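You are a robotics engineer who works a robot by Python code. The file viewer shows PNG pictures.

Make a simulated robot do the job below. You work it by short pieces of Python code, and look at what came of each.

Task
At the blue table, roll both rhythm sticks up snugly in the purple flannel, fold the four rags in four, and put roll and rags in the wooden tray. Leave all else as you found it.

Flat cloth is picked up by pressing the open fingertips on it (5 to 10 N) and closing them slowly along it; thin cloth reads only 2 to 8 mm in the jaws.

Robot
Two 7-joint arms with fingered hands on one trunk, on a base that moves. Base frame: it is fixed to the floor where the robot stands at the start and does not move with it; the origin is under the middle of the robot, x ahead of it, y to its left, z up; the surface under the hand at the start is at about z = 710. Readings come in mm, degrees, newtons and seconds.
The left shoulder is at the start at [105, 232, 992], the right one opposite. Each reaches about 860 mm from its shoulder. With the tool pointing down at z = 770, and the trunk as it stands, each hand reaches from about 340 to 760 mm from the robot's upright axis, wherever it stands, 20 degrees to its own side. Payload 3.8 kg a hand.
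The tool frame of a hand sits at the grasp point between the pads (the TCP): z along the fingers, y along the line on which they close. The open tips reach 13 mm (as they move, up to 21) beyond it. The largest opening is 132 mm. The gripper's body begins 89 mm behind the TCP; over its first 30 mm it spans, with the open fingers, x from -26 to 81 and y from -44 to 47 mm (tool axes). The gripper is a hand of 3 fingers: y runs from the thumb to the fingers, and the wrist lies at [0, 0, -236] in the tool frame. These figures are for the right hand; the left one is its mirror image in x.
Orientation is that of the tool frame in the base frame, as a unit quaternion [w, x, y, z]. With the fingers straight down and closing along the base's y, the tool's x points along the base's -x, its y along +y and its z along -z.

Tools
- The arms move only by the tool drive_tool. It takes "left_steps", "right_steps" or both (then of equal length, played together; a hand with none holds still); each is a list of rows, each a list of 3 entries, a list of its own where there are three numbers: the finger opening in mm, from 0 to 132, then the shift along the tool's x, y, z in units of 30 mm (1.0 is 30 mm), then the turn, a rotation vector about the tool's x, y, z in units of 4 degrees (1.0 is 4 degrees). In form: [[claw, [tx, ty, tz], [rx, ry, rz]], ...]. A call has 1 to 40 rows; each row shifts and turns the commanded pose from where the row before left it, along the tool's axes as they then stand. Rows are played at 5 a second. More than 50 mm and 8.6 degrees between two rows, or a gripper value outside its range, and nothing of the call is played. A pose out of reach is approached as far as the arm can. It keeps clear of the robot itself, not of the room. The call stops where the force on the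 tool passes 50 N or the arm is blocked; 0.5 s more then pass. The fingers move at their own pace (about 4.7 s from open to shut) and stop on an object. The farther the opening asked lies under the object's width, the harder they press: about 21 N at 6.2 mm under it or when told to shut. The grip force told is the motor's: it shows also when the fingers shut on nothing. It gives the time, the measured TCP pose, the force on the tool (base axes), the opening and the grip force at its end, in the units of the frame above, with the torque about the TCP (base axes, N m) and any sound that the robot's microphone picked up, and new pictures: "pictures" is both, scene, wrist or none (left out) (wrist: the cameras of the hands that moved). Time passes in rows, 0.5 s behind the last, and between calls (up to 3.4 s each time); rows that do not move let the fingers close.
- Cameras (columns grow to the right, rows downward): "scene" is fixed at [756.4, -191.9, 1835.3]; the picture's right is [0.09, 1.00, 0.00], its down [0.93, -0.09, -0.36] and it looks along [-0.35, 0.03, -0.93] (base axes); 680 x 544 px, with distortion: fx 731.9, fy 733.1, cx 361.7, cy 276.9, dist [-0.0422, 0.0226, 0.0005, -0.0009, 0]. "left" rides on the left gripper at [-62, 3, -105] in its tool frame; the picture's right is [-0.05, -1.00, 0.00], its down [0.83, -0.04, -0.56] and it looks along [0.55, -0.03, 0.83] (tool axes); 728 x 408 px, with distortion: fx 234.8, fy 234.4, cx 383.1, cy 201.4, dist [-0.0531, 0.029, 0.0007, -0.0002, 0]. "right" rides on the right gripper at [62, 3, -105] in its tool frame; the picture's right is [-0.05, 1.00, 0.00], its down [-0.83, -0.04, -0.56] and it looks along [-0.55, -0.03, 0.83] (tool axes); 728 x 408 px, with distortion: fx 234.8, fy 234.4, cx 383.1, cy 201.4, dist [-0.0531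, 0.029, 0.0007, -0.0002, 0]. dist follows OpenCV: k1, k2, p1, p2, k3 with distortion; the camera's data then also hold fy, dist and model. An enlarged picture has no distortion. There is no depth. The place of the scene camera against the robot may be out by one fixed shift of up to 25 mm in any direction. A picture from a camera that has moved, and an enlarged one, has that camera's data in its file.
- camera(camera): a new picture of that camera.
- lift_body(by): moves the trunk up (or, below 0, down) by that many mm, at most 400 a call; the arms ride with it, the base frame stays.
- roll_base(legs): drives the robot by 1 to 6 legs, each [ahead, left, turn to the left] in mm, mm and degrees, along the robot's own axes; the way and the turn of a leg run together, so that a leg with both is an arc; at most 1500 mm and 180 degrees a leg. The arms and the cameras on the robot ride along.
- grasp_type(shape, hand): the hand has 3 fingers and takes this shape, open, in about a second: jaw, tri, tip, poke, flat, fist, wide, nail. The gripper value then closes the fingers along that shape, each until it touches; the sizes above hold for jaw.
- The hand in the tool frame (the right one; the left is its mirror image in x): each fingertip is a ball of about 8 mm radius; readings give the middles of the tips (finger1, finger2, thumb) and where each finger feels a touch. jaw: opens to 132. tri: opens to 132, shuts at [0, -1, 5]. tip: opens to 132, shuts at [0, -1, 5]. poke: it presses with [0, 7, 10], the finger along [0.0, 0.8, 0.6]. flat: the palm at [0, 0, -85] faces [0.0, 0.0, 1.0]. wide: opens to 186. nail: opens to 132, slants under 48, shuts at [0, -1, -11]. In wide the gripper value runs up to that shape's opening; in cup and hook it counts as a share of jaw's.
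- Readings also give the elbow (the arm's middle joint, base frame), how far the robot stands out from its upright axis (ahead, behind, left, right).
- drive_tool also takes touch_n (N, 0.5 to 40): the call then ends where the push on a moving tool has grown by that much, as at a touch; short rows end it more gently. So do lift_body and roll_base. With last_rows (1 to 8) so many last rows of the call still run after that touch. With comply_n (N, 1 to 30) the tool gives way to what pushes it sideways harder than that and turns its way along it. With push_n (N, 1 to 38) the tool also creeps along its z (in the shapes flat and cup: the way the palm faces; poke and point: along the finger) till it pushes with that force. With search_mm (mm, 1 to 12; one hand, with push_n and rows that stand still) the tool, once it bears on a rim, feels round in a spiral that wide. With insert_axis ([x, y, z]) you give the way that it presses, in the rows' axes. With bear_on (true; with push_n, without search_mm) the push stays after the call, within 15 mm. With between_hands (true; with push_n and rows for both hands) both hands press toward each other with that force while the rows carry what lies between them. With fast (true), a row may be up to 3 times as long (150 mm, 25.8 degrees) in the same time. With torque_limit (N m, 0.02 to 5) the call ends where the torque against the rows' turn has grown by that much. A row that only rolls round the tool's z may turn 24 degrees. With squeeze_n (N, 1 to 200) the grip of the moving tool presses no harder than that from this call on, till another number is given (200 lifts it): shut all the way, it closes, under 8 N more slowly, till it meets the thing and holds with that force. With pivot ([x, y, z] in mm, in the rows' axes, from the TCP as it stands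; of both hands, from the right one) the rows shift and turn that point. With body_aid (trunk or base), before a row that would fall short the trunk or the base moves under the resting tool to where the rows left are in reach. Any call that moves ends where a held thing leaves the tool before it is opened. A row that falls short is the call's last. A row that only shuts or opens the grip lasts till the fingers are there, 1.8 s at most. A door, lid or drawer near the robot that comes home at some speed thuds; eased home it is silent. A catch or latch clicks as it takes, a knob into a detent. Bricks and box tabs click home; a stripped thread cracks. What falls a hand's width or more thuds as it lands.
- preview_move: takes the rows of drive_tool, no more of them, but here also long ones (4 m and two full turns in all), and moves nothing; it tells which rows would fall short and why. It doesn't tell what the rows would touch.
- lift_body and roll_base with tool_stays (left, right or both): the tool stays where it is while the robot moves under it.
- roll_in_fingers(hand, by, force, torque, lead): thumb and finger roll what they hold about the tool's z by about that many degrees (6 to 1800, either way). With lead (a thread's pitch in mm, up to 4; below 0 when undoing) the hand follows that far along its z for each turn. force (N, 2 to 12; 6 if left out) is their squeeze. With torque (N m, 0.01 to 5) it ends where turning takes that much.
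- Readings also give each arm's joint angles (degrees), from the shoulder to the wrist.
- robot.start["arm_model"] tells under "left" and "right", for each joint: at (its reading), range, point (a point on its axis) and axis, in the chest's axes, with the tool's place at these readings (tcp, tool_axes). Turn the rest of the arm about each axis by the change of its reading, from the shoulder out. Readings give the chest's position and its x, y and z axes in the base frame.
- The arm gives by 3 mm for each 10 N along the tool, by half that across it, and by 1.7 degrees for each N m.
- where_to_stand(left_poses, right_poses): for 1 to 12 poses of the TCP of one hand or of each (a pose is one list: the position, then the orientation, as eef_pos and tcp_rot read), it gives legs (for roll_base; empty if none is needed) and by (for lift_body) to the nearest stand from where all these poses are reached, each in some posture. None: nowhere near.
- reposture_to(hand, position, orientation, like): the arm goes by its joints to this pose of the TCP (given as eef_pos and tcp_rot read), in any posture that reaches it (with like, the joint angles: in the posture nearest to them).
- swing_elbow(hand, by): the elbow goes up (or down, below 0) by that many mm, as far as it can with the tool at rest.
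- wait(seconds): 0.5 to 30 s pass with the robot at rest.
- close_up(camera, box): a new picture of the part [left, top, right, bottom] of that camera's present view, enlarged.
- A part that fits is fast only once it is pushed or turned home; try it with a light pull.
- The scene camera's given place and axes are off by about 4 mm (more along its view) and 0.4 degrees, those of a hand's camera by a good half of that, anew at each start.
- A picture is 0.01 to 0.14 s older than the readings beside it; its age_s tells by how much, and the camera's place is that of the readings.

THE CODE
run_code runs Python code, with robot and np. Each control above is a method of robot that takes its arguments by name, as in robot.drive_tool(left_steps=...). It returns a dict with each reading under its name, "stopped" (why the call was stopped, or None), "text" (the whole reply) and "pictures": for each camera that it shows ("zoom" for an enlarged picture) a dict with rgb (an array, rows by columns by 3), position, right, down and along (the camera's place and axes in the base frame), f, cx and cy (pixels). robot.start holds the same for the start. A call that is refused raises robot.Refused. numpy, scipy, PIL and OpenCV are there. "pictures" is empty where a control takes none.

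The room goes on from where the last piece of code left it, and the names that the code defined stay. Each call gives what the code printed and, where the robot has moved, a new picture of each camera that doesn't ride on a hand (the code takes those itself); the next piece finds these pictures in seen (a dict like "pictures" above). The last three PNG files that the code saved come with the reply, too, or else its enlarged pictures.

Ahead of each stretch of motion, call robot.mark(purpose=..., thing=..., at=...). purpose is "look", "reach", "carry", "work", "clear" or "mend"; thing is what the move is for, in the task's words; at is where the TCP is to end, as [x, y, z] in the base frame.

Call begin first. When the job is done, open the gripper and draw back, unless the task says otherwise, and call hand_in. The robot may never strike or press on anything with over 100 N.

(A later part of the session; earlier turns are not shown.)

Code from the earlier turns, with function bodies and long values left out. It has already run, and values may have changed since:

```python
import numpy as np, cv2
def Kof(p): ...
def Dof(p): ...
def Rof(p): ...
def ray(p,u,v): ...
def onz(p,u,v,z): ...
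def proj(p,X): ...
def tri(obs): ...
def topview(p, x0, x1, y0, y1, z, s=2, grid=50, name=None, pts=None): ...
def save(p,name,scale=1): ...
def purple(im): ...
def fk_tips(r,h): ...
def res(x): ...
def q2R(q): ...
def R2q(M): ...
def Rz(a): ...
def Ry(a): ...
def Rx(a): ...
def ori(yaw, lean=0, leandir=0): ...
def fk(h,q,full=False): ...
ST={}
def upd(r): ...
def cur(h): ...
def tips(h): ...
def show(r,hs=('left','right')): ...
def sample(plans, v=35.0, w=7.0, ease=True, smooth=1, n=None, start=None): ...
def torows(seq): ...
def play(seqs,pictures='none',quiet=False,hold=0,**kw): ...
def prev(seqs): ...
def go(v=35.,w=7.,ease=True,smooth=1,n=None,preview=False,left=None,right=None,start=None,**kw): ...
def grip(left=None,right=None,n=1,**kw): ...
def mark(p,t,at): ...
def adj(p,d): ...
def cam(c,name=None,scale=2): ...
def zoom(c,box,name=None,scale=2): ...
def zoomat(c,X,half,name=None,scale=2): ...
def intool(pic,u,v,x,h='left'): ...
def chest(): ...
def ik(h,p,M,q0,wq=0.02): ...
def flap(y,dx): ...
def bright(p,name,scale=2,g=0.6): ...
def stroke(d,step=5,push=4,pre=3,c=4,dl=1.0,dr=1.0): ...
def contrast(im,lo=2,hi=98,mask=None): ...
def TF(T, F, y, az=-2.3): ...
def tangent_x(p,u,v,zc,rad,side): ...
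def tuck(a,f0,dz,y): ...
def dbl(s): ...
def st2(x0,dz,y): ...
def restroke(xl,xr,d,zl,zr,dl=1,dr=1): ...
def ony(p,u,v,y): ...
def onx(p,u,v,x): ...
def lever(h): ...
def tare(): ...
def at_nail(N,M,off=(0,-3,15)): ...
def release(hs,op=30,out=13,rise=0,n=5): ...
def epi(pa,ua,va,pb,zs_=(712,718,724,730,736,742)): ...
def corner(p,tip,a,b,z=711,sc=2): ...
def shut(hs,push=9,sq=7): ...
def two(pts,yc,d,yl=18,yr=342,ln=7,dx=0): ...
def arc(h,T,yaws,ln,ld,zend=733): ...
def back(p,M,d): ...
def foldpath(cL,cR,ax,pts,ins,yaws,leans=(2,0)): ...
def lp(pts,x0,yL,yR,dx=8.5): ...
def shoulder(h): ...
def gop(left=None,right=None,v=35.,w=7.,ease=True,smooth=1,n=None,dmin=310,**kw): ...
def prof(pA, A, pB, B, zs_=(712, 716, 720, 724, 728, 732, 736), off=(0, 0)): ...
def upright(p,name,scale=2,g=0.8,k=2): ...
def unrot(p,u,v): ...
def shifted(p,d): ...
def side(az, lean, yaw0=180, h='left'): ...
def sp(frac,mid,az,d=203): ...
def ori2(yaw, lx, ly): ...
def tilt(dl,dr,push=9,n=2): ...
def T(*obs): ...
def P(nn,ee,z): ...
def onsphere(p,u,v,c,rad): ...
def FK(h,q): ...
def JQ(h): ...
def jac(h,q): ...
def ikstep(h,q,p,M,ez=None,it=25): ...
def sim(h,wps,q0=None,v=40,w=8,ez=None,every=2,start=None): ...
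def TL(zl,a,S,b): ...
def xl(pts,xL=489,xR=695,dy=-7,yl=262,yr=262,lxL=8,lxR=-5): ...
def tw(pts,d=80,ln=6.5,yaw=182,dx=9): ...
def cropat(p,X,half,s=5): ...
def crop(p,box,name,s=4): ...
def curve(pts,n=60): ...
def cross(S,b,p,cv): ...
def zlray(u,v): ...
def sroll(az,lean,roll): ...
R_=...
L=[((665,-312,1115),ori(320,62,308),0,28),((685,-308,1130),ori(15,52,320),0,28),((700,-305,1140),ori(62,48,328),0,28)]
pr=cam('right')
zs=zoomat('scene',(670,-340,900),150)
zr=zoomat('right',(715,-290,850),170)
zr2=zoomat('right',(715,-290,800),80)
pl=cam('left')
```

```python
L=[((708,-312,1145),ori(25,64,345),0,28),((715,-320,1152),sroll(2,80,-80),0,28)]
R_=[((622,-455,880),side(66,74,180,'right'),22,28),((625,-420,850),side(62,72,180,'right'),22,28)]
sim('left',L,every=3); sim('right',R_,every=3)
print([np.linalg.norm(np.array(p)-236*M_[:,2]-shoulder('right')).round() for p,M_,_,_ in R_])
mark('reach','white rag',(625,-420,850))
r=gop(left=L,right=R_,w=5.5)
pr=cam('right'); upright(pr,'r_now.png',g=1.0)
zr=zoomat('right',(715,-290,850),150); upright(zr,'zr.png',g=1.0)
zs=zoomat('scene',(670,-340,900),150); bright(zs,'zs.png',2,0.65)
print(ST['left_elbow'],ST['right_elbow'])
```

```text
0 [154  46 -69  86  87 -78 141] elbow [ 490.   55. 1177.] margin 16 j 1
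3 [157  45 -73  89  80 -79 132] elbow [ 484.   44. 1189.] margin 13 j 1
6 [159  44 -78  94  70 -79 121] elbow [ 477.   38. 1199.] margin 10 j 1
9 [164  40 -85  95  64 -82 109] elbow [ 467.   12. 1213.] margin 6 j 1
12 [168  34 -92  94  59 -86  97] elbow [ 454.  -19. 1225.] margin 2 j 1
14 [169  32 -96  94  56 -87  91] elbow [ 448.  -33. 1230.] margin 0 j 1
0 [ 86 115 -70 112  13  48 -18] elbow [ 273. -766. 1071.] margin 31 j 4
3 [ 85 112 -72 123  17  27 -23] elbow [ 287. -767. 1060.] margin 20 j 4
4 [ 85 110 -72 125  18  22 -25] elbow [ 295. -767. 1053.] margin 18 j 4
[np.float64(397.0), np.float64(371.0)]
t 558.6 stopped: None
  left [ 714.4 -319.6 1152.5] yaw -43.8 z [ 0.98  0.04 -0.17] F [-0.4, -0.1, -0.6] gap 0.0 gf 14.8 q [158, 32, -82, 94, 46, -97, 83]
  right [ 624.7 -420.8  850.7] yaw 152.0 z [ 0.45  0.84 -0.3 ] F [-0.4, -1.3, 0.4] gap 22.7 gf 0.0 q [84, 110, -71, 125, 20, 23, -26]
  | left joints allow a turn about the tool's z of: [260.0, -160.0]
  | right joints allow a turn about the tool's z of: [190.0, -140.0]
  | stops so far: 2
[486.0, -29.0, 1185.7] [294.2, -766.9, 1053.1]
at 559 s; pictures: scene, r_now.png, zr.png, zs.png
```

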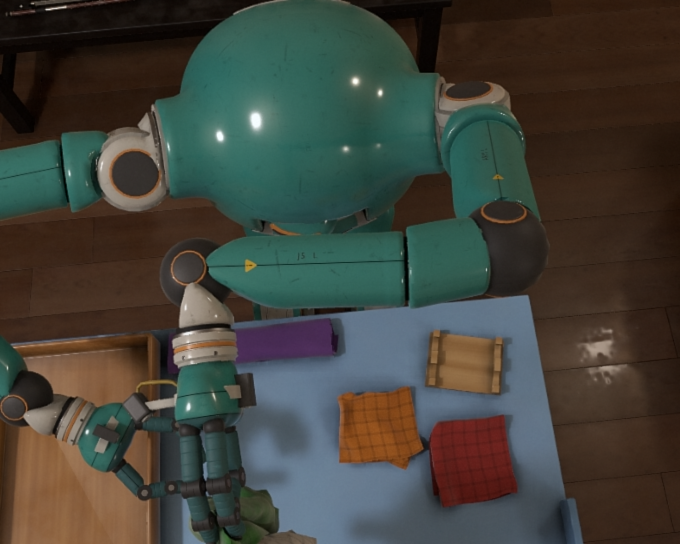

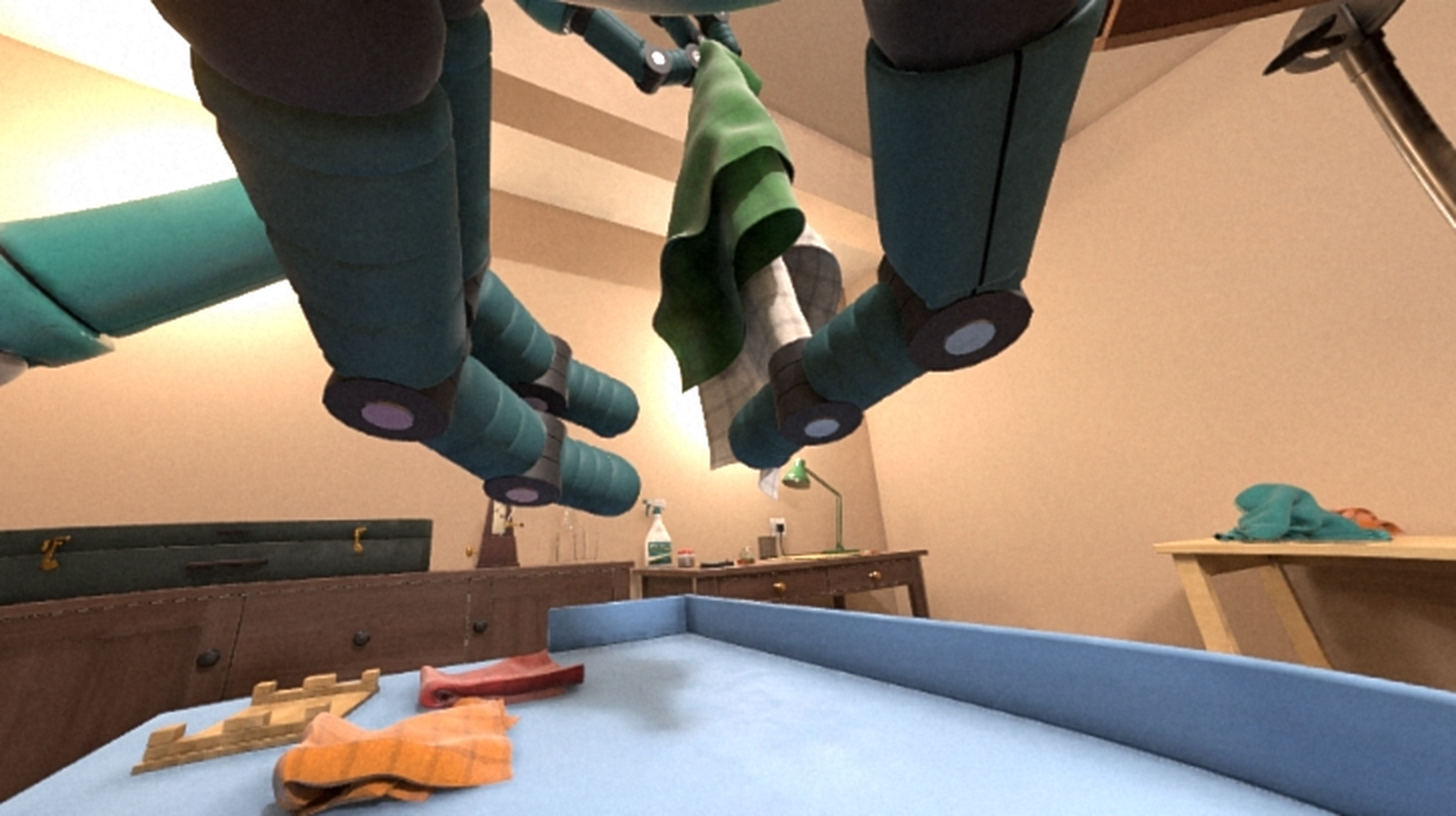

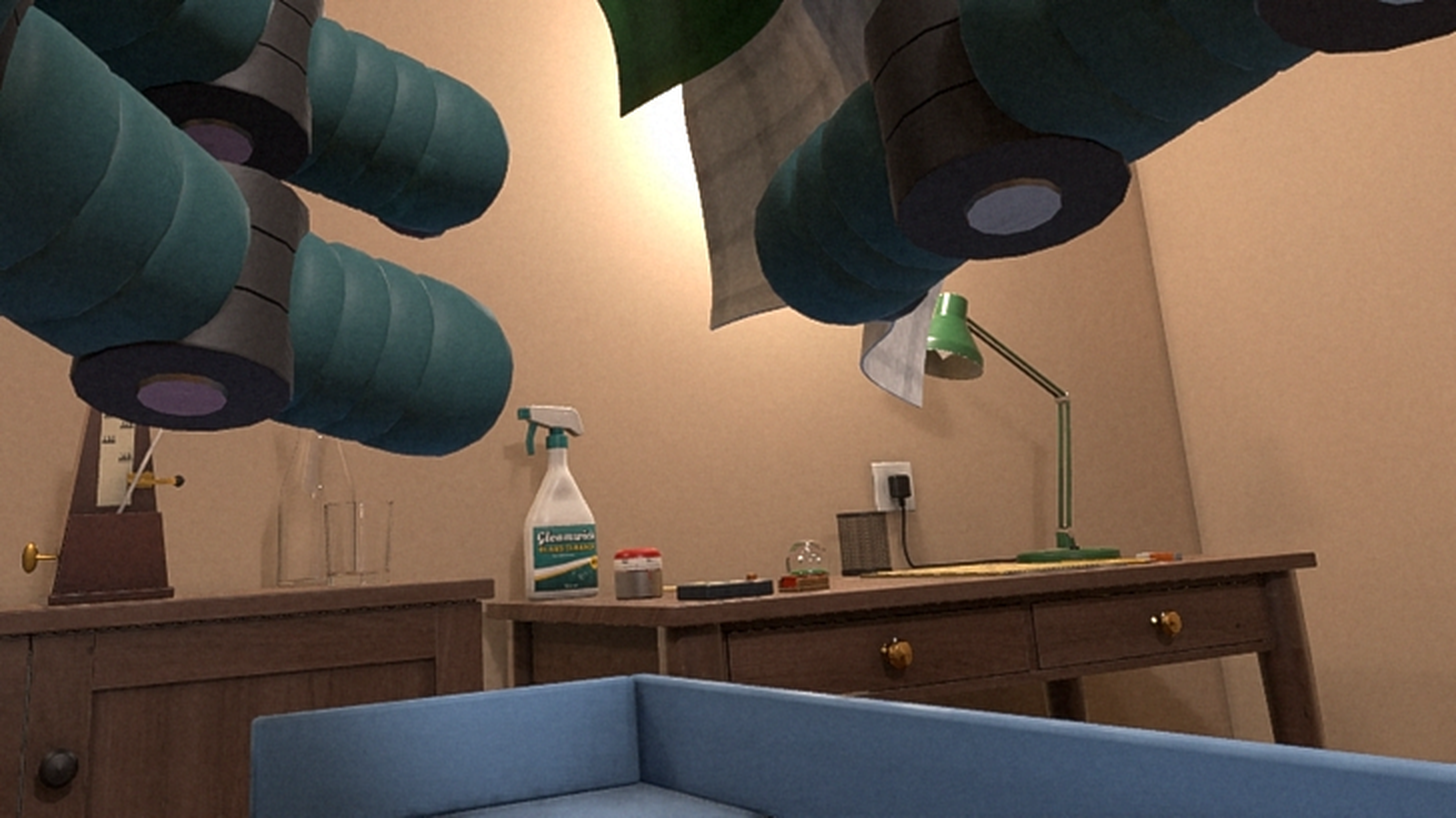

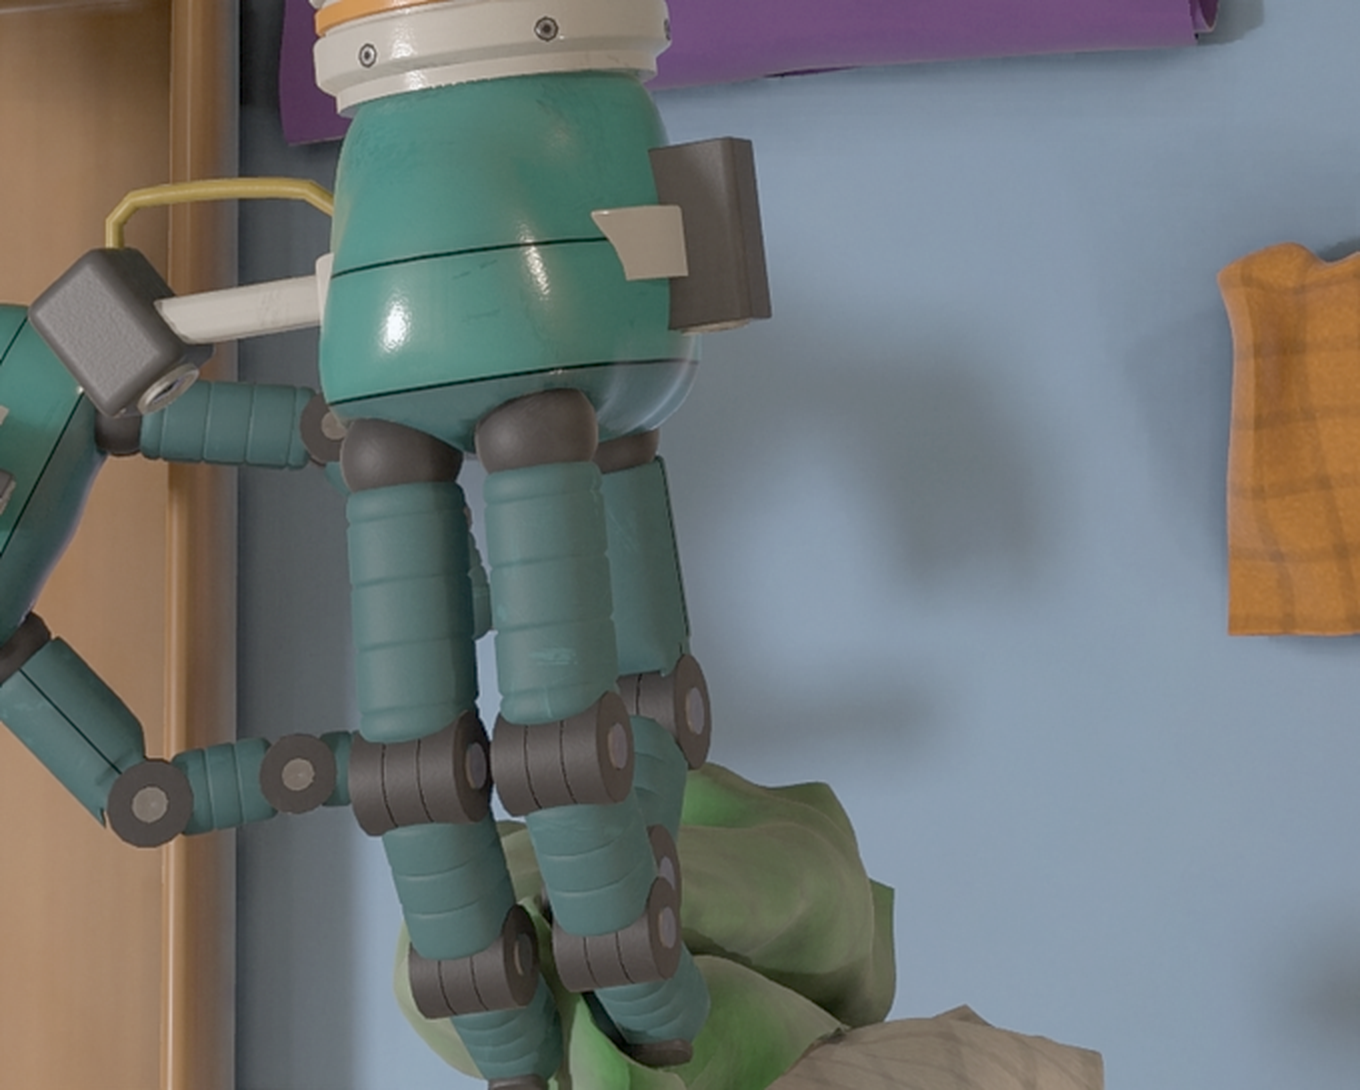

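```python
zr_a=zr
zr=zoomat('right',(715,-290,880),130); upright(zr,'zr.png',g=1.0)
for uv in [(712,330),(921,406)]:
    o,d=ray(zr_a,*unrot(zr_a,*uv)); print(uv,[(o+d*(y-o[1])/d[1]).round().tolist() for y in (-340,-300,-260,-220)])
zs=zoom('scene',[200,484,340,544]); bright(zs,'zs.png',2,0.65)
pl=cam('left'); bright(pl,'l_now.png',2,0.8)
```

```text
(712, 330) [[682.0, -340.0, 856.0], [708.0, -300.0, 863.0], [733.0, -260.0, 870.0], [758.0, -220.0, 877.0]]
(921, 406) [[726.0, -340.0, 843.0], [761.0, -300.0, 848.0], [796.0, -260.0, 852.0], [830.0, -220.0, 857.0]]
at 559 s; pictures: zr.png, zs.png, l_now.png
```

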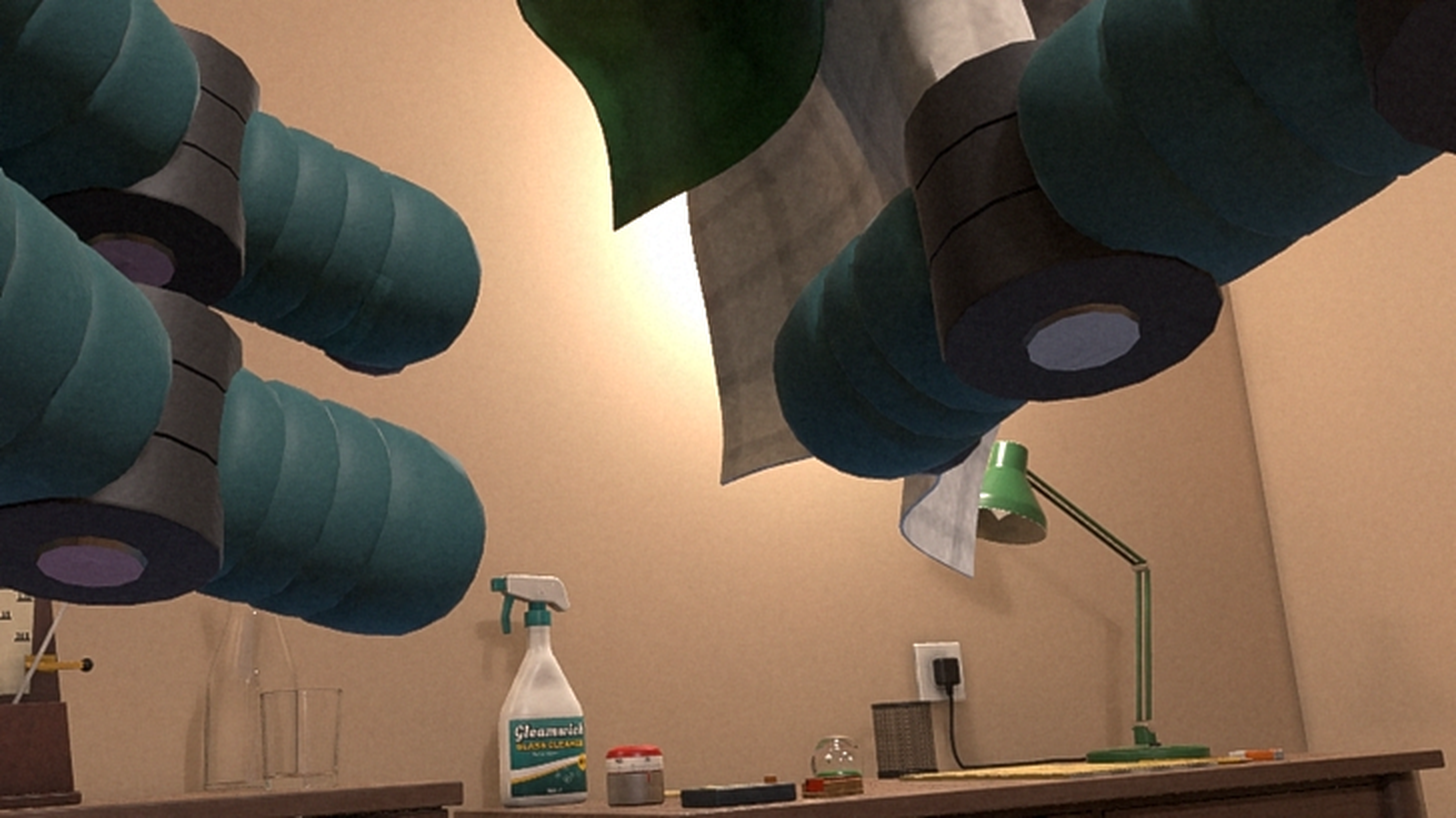

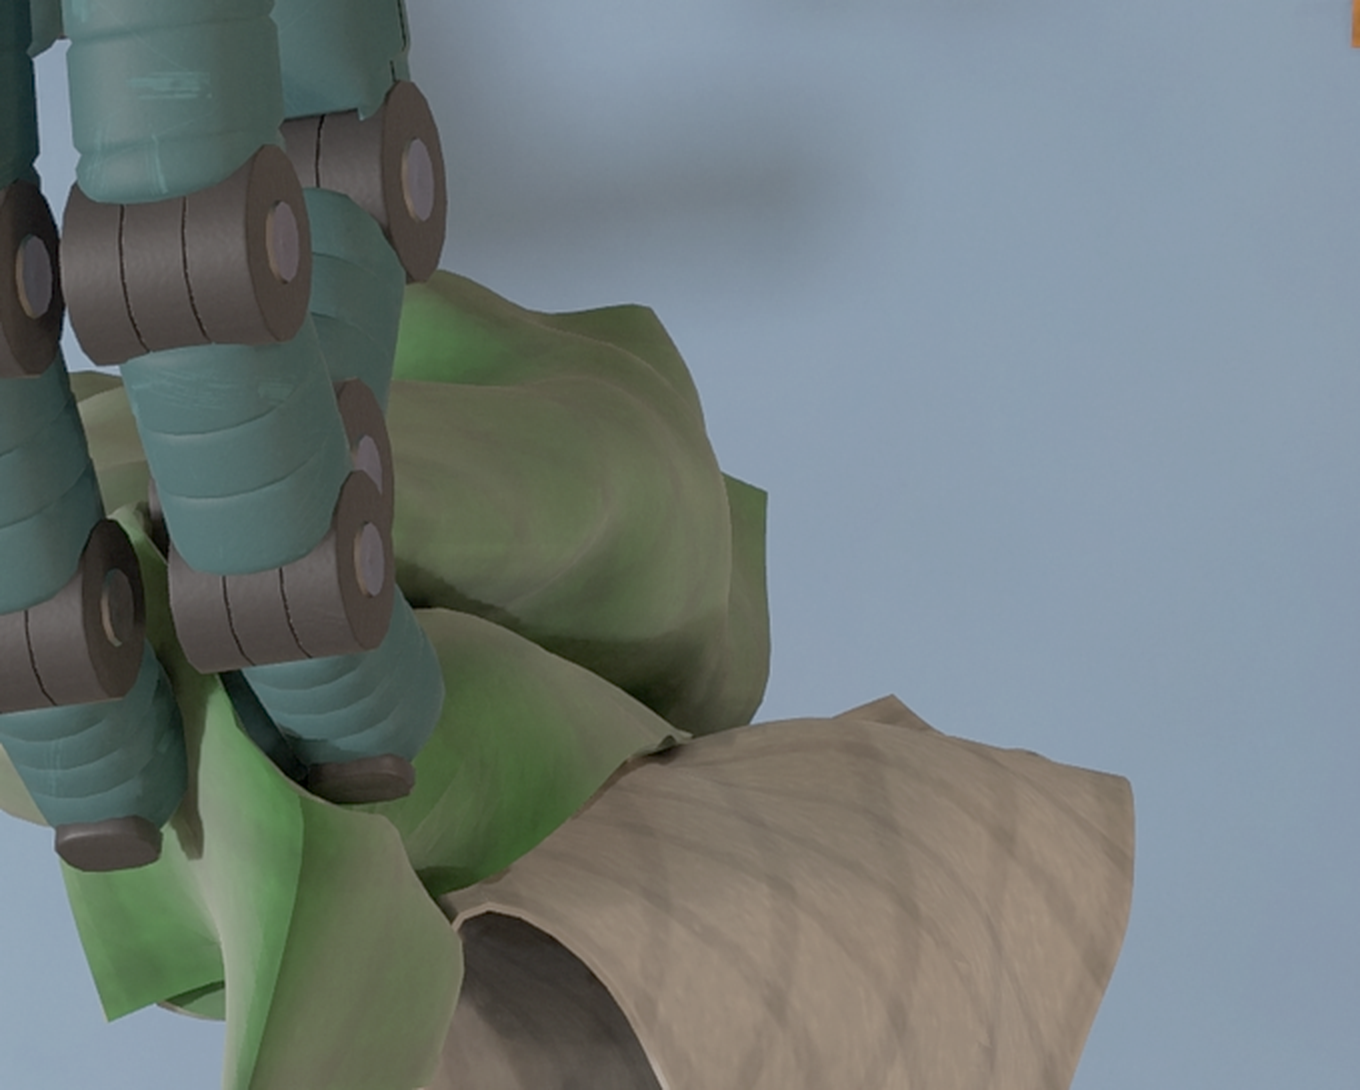

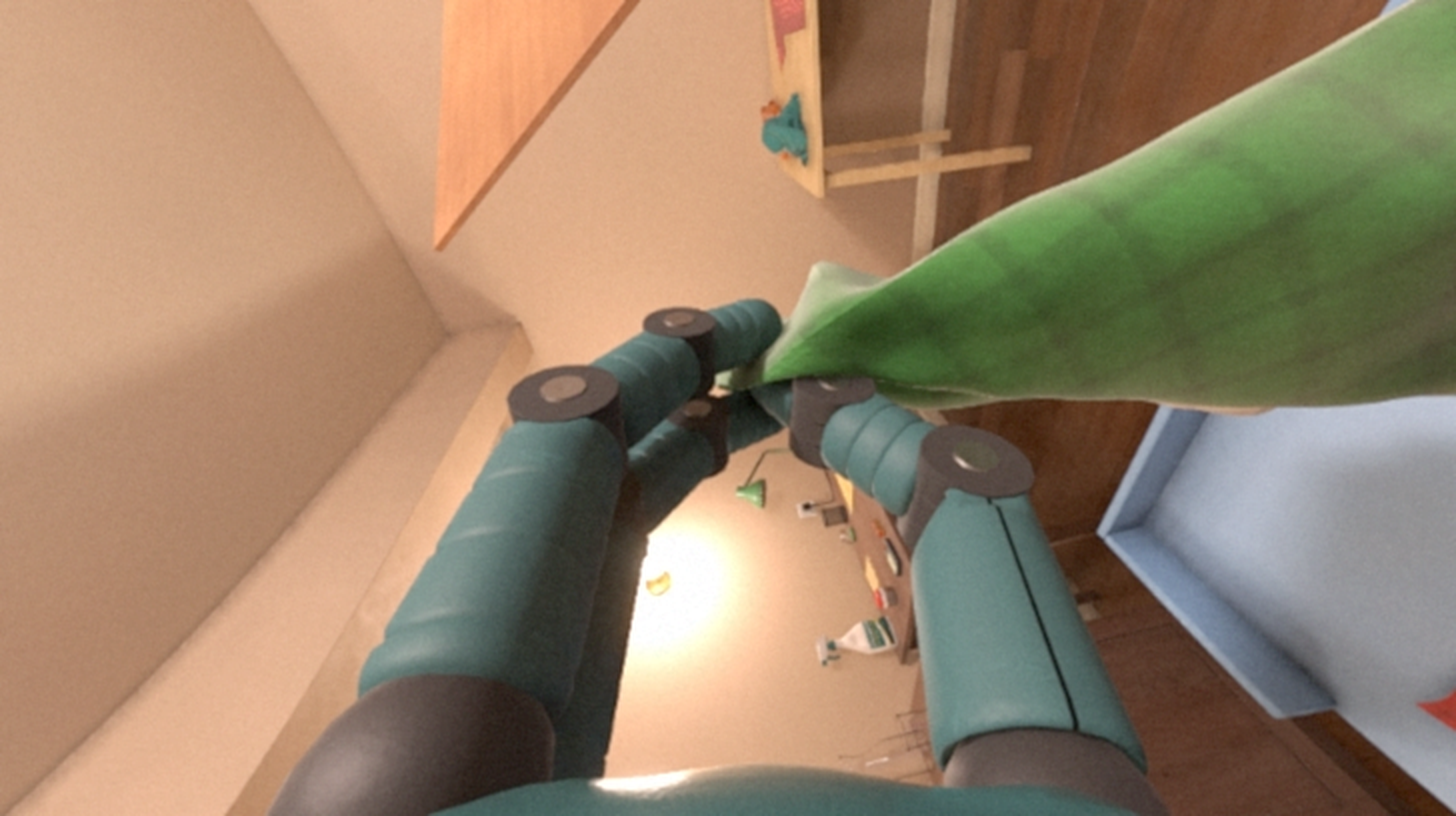

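```python
print(TL(zr,(722,484),shifted(zs,(7,-8,0)),(893,697)))
zr_b=zr
mark('reach','white rag',(715,-385,868))
r=gop(right=[((715,-385,868),side(62,74,180,'right'),34,25)])
pr=cam('right'); upright(pr,'r_now.png',g=1.0)
zr=zoomat('right',(760,-300,860),100); upright(zr,'zr.png',g=1.0)
```

```text
(array([ 713.9, -290.8,  864.8]), [0.6, 0.6])
t 560.7 stopped: None
  right [ 715.9 -384.8  866.7] yaw 151.9 z [ 0.45  0.85 -0.28] F [-0.5, -0.9, 0.0] gap 33.6 gf 0.1 q [101, 94, -79, 110, 2, 21, -5]
  | right joints allow a turn about the tool's z of: [220.0, -220.0]
  | stops so far: 2
  err right [ 0.9  0.2 -1.3] 0.6
at 561 s; pictures: scene, r_now.png, zr.png
```

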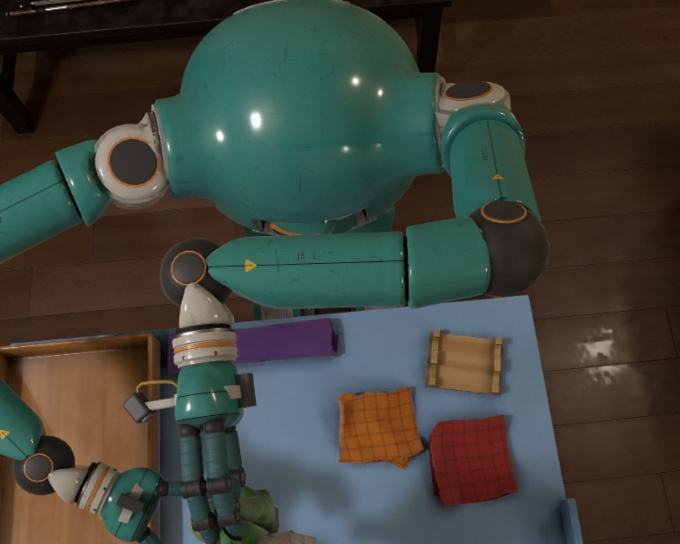

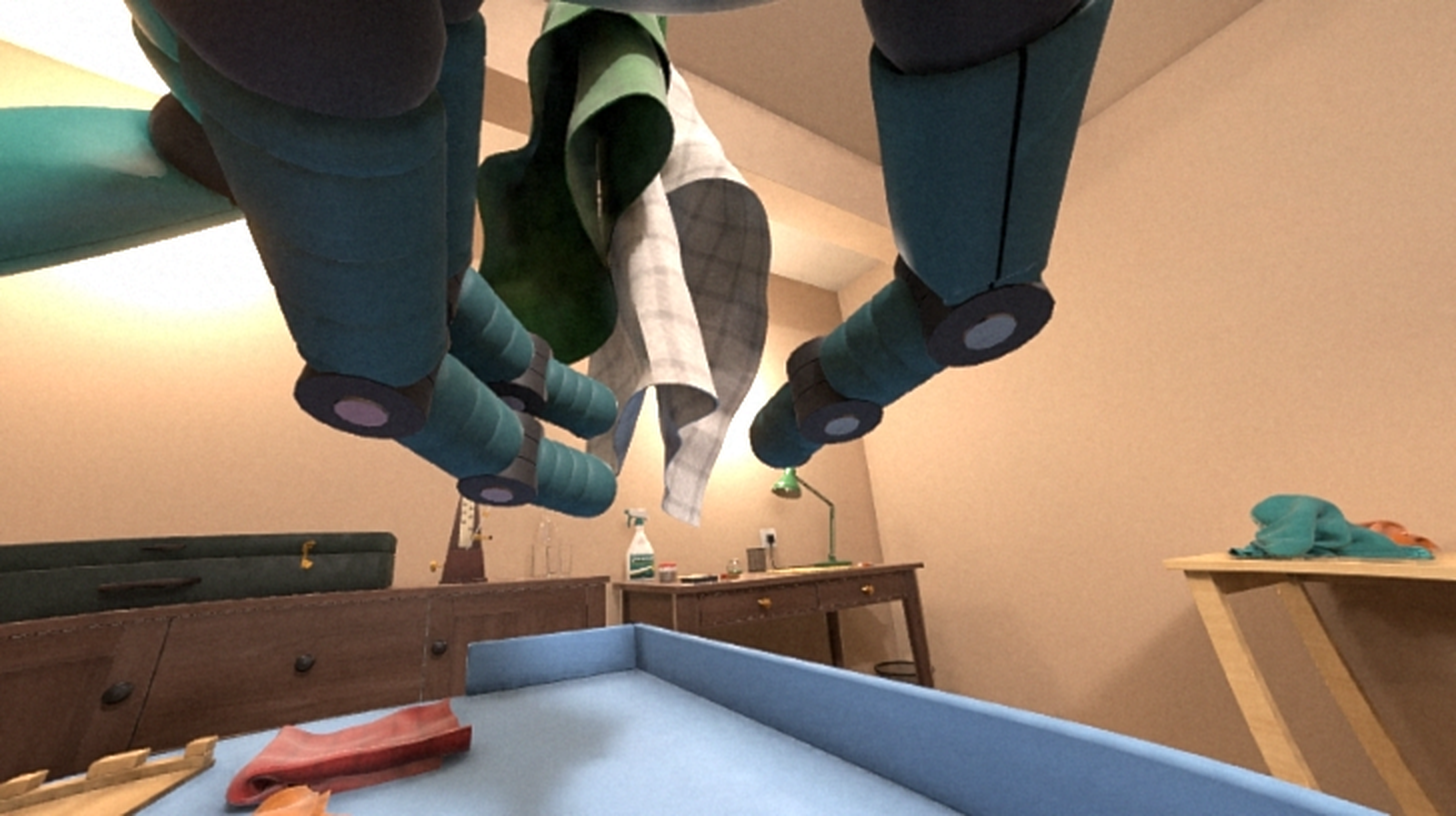

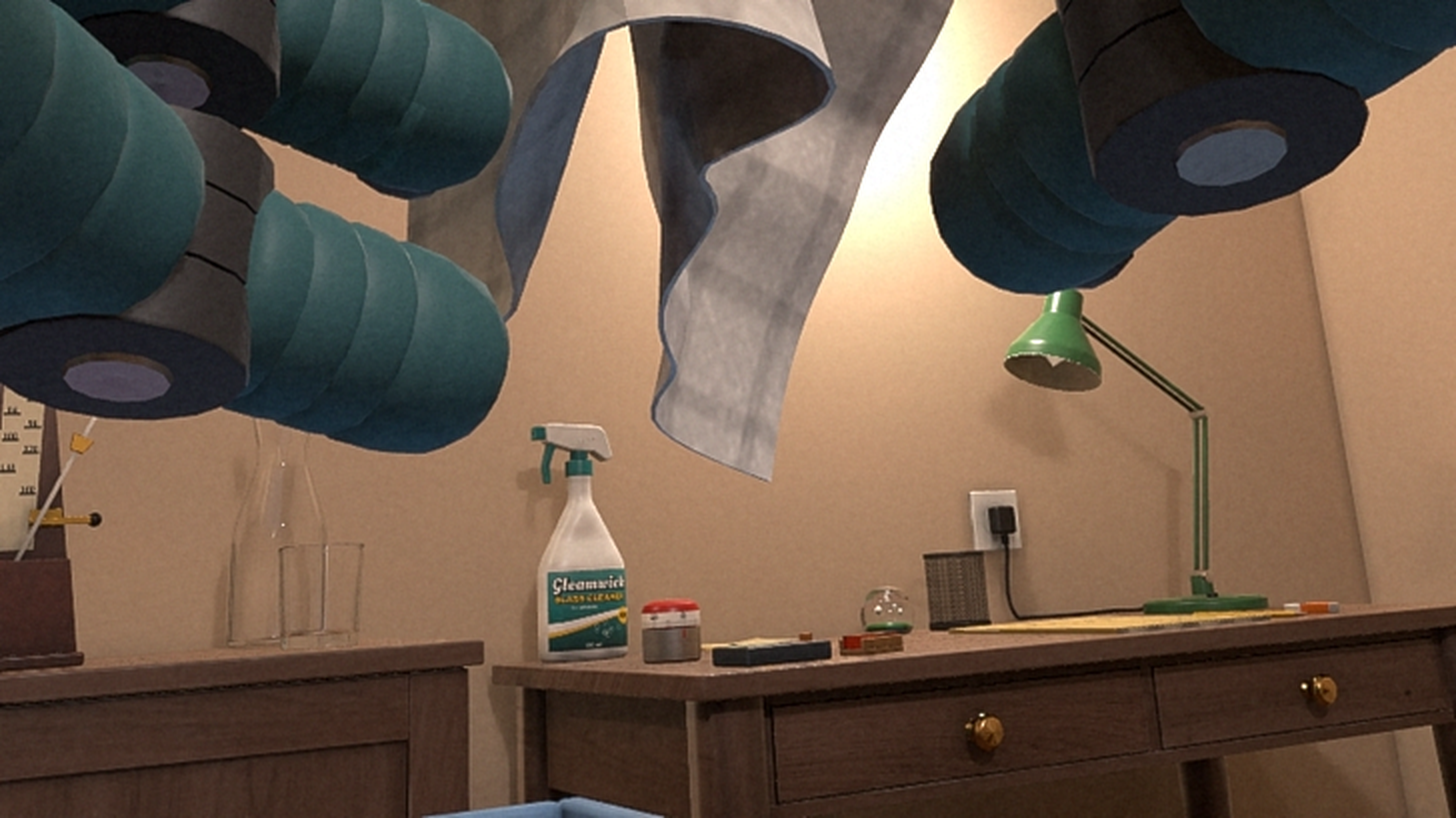

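```python
def TU(*obs):
    X,e=tri([(p,*unrot(p,u,v)) for p,u,v in obs]); return X.round(1),e
zr_c=zr
print('C2',TU((zr_b,(974),576),(zr_c,770,482)))
print('curl',TU((zr_b,901,530),(zr_c,655,415)))
print('edge up',TU((zr_b,997,428),(zr_c,822,270)))
print('C3',TU((zr_b,722,484),(zr_c,410,290)))
zr=zoomat('right',(760,-300,950),130); upright(zr,'zr.png',g=1.0)
```

```text
C2 (array([ 778.8, -279.7,  849.9]), [0.1, 0.1])
curl (array([ 756.3, -285.9,  858.7]), [0.8, 0.8])
edge up (array([ 794. , -275.1,  883.5]), [1.6, 1.6])
C3 (array([ 719.9, -281.8,  871.9]), [5.4, 5.4])
at 561 s; pictures: zr.png
```

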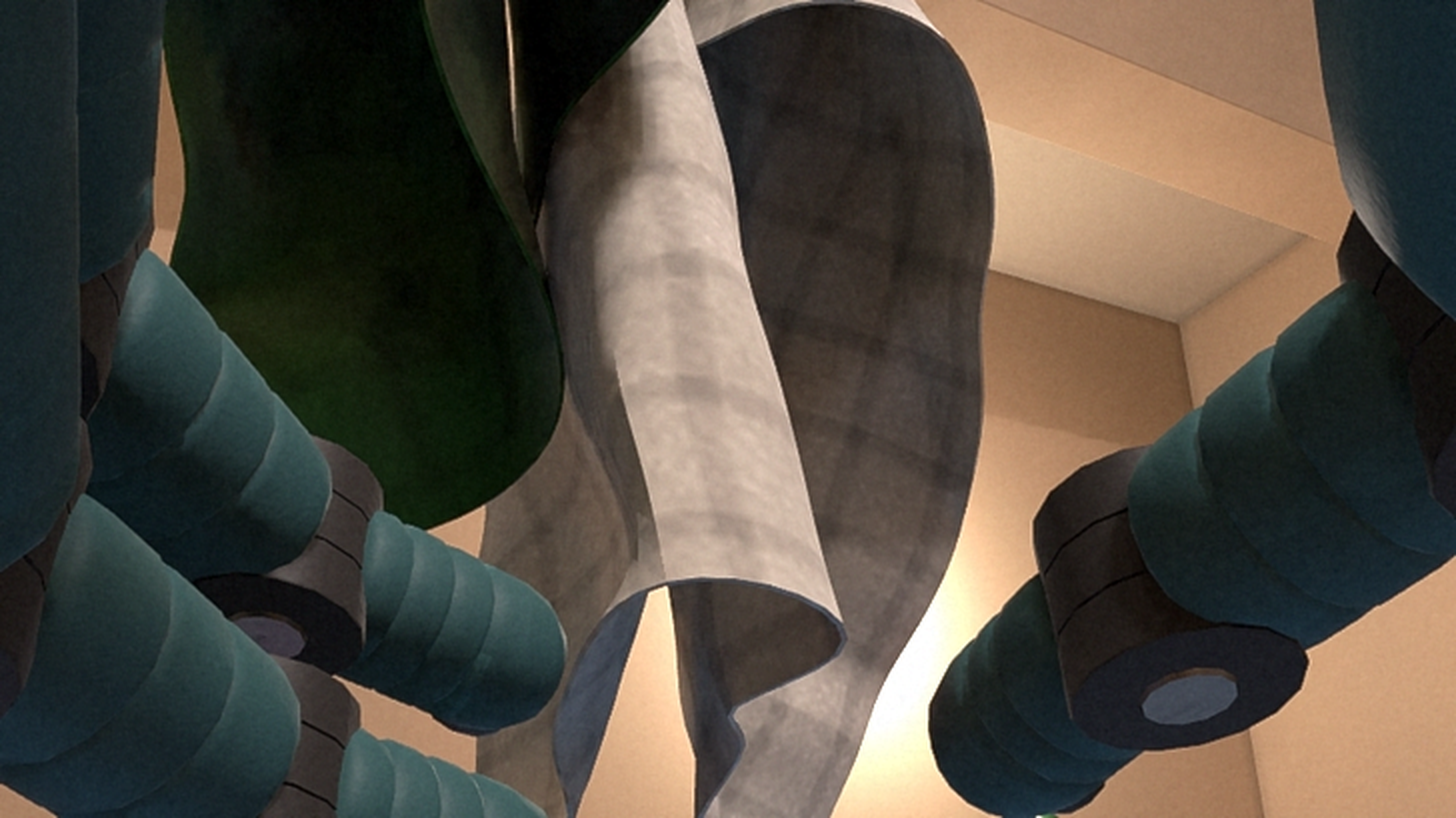

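```python
L=[((705,-300,1152),sroll(312,80,-80),0,28),((690,-280,1152),sroll(262,80,-80),0,28)]
R_=[((712,-430,866),side(75,76,180,'right'),26,28),((712,-440,864),side(86,78,180,'right'),26,28)]
sim('left',L,every=4); sim('right',R_,every=3)
mark('reach','white rag',(712,-440,864))
r=gop(left=L,right=R_,w=5.5)
pr=cam('right'); upright(pr,'r_now.png',g=1.0)
print(ST['left_elbow'],ST['right_elbow'])
```

```text
0 [158  32 -82  94  46 -97  83] elbow [ 486.  -29. 1186.] margin 11 j 1
4 [151  52 -76 111  45 -70  73] elbow [ 493.   86. 1162.] margin 19 j 1
8 [145  67 -77 108  72 -27  36] elbow [ 471.  171. 1133.] margin 25 j 1
12 [123  58 -50  84 136 -48 -45] elbow [ 514.  150. 1047.] margin 27 j 5
14 [123  51 -45  71 143 -64 -57] elbow [ 529.  118. 1038.] margin 20 j 5
0 [101  94 -79 110   2  21  -5] elbow [ 373. -745. 1022.] margin 34 j 4
3 [ 98  91 -78  91   3  52 -11] elbow [ 387. -739. 1006.] margin 53 j 4
5 [ 99  85 -78  78   1  67 -13] elbow [ 412. -724.  992.] margin 47 j 6
t 565.2 stopped: None
  left [ 689.8 -279.9 1152.2] yaw -143.6 z [-0.14 -0.98 -0.17] F [1.0, -0.2, -0.7] gap 0.0 gf 14.8 q [121, 50, -41, 71, 140, -65, -55]
  right [ 711.7 -440.3  864.8] yaw 175.9 z [ 0.07  0.98 -0.21] F [-0.3, -1.2, 0.7] gap 26.3 gf 0.1 q [98, 85, -76, 78, 0, 67, -12]
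  | left joints allow a turn about the tool's z of: [130.0, -240.0]
  | right joints allow a turn about the tool's z of: [200.0, -200.0]
  | stops so far: 2
[532.0, 112.9, 1029.1] [411.0, -725.2, 990.0]
at 565 s; pictures: scene, r_now.png
```

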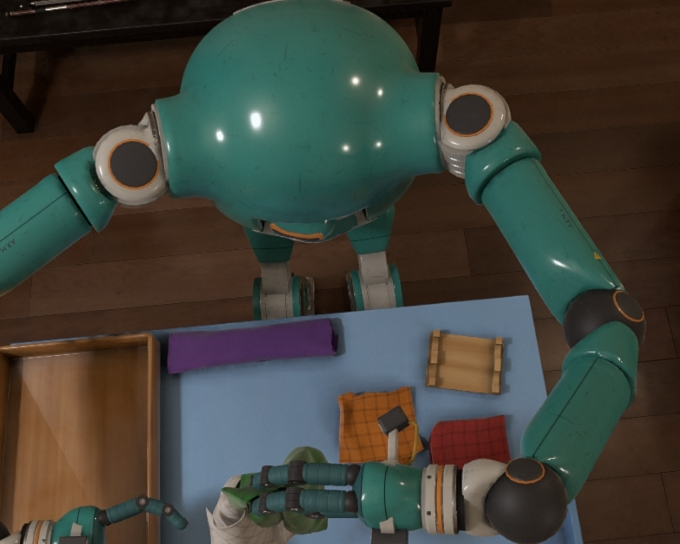

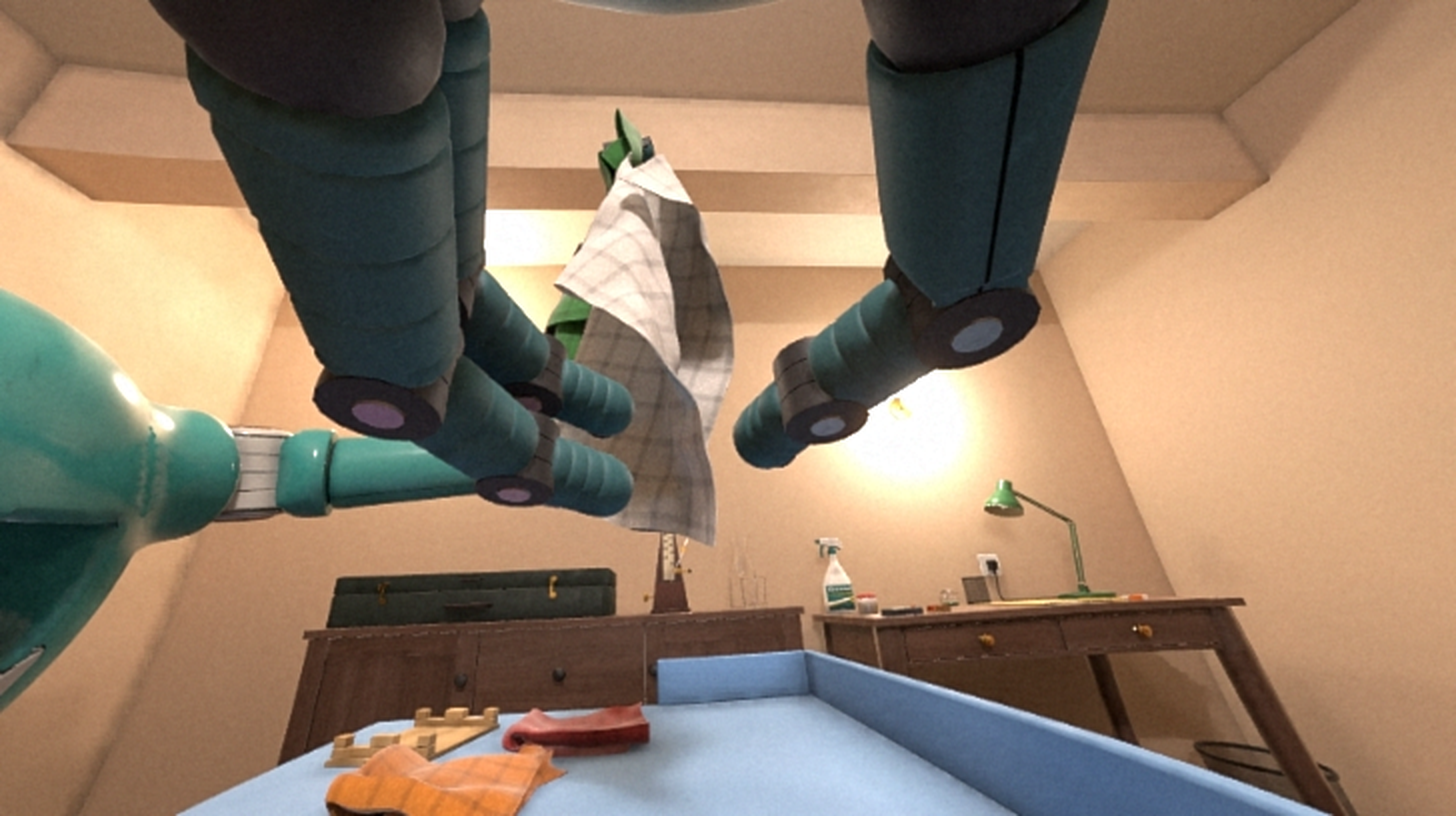

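```python
r=upd(robot.wait(seconds=2))
pr=cam('right'); upright(pr,'r_now.png',g=1.0)
zr=zoomat('right',(710,-330,900),150); upright(zr,'zr.png',g=1.0)
zs=zoom('scene',[150,444,330,544]); bright(zs,'zs.png',2,0.65)
```

```text
at 568 s; pictures: scene, r_now.png, zr.png, zs.png
```

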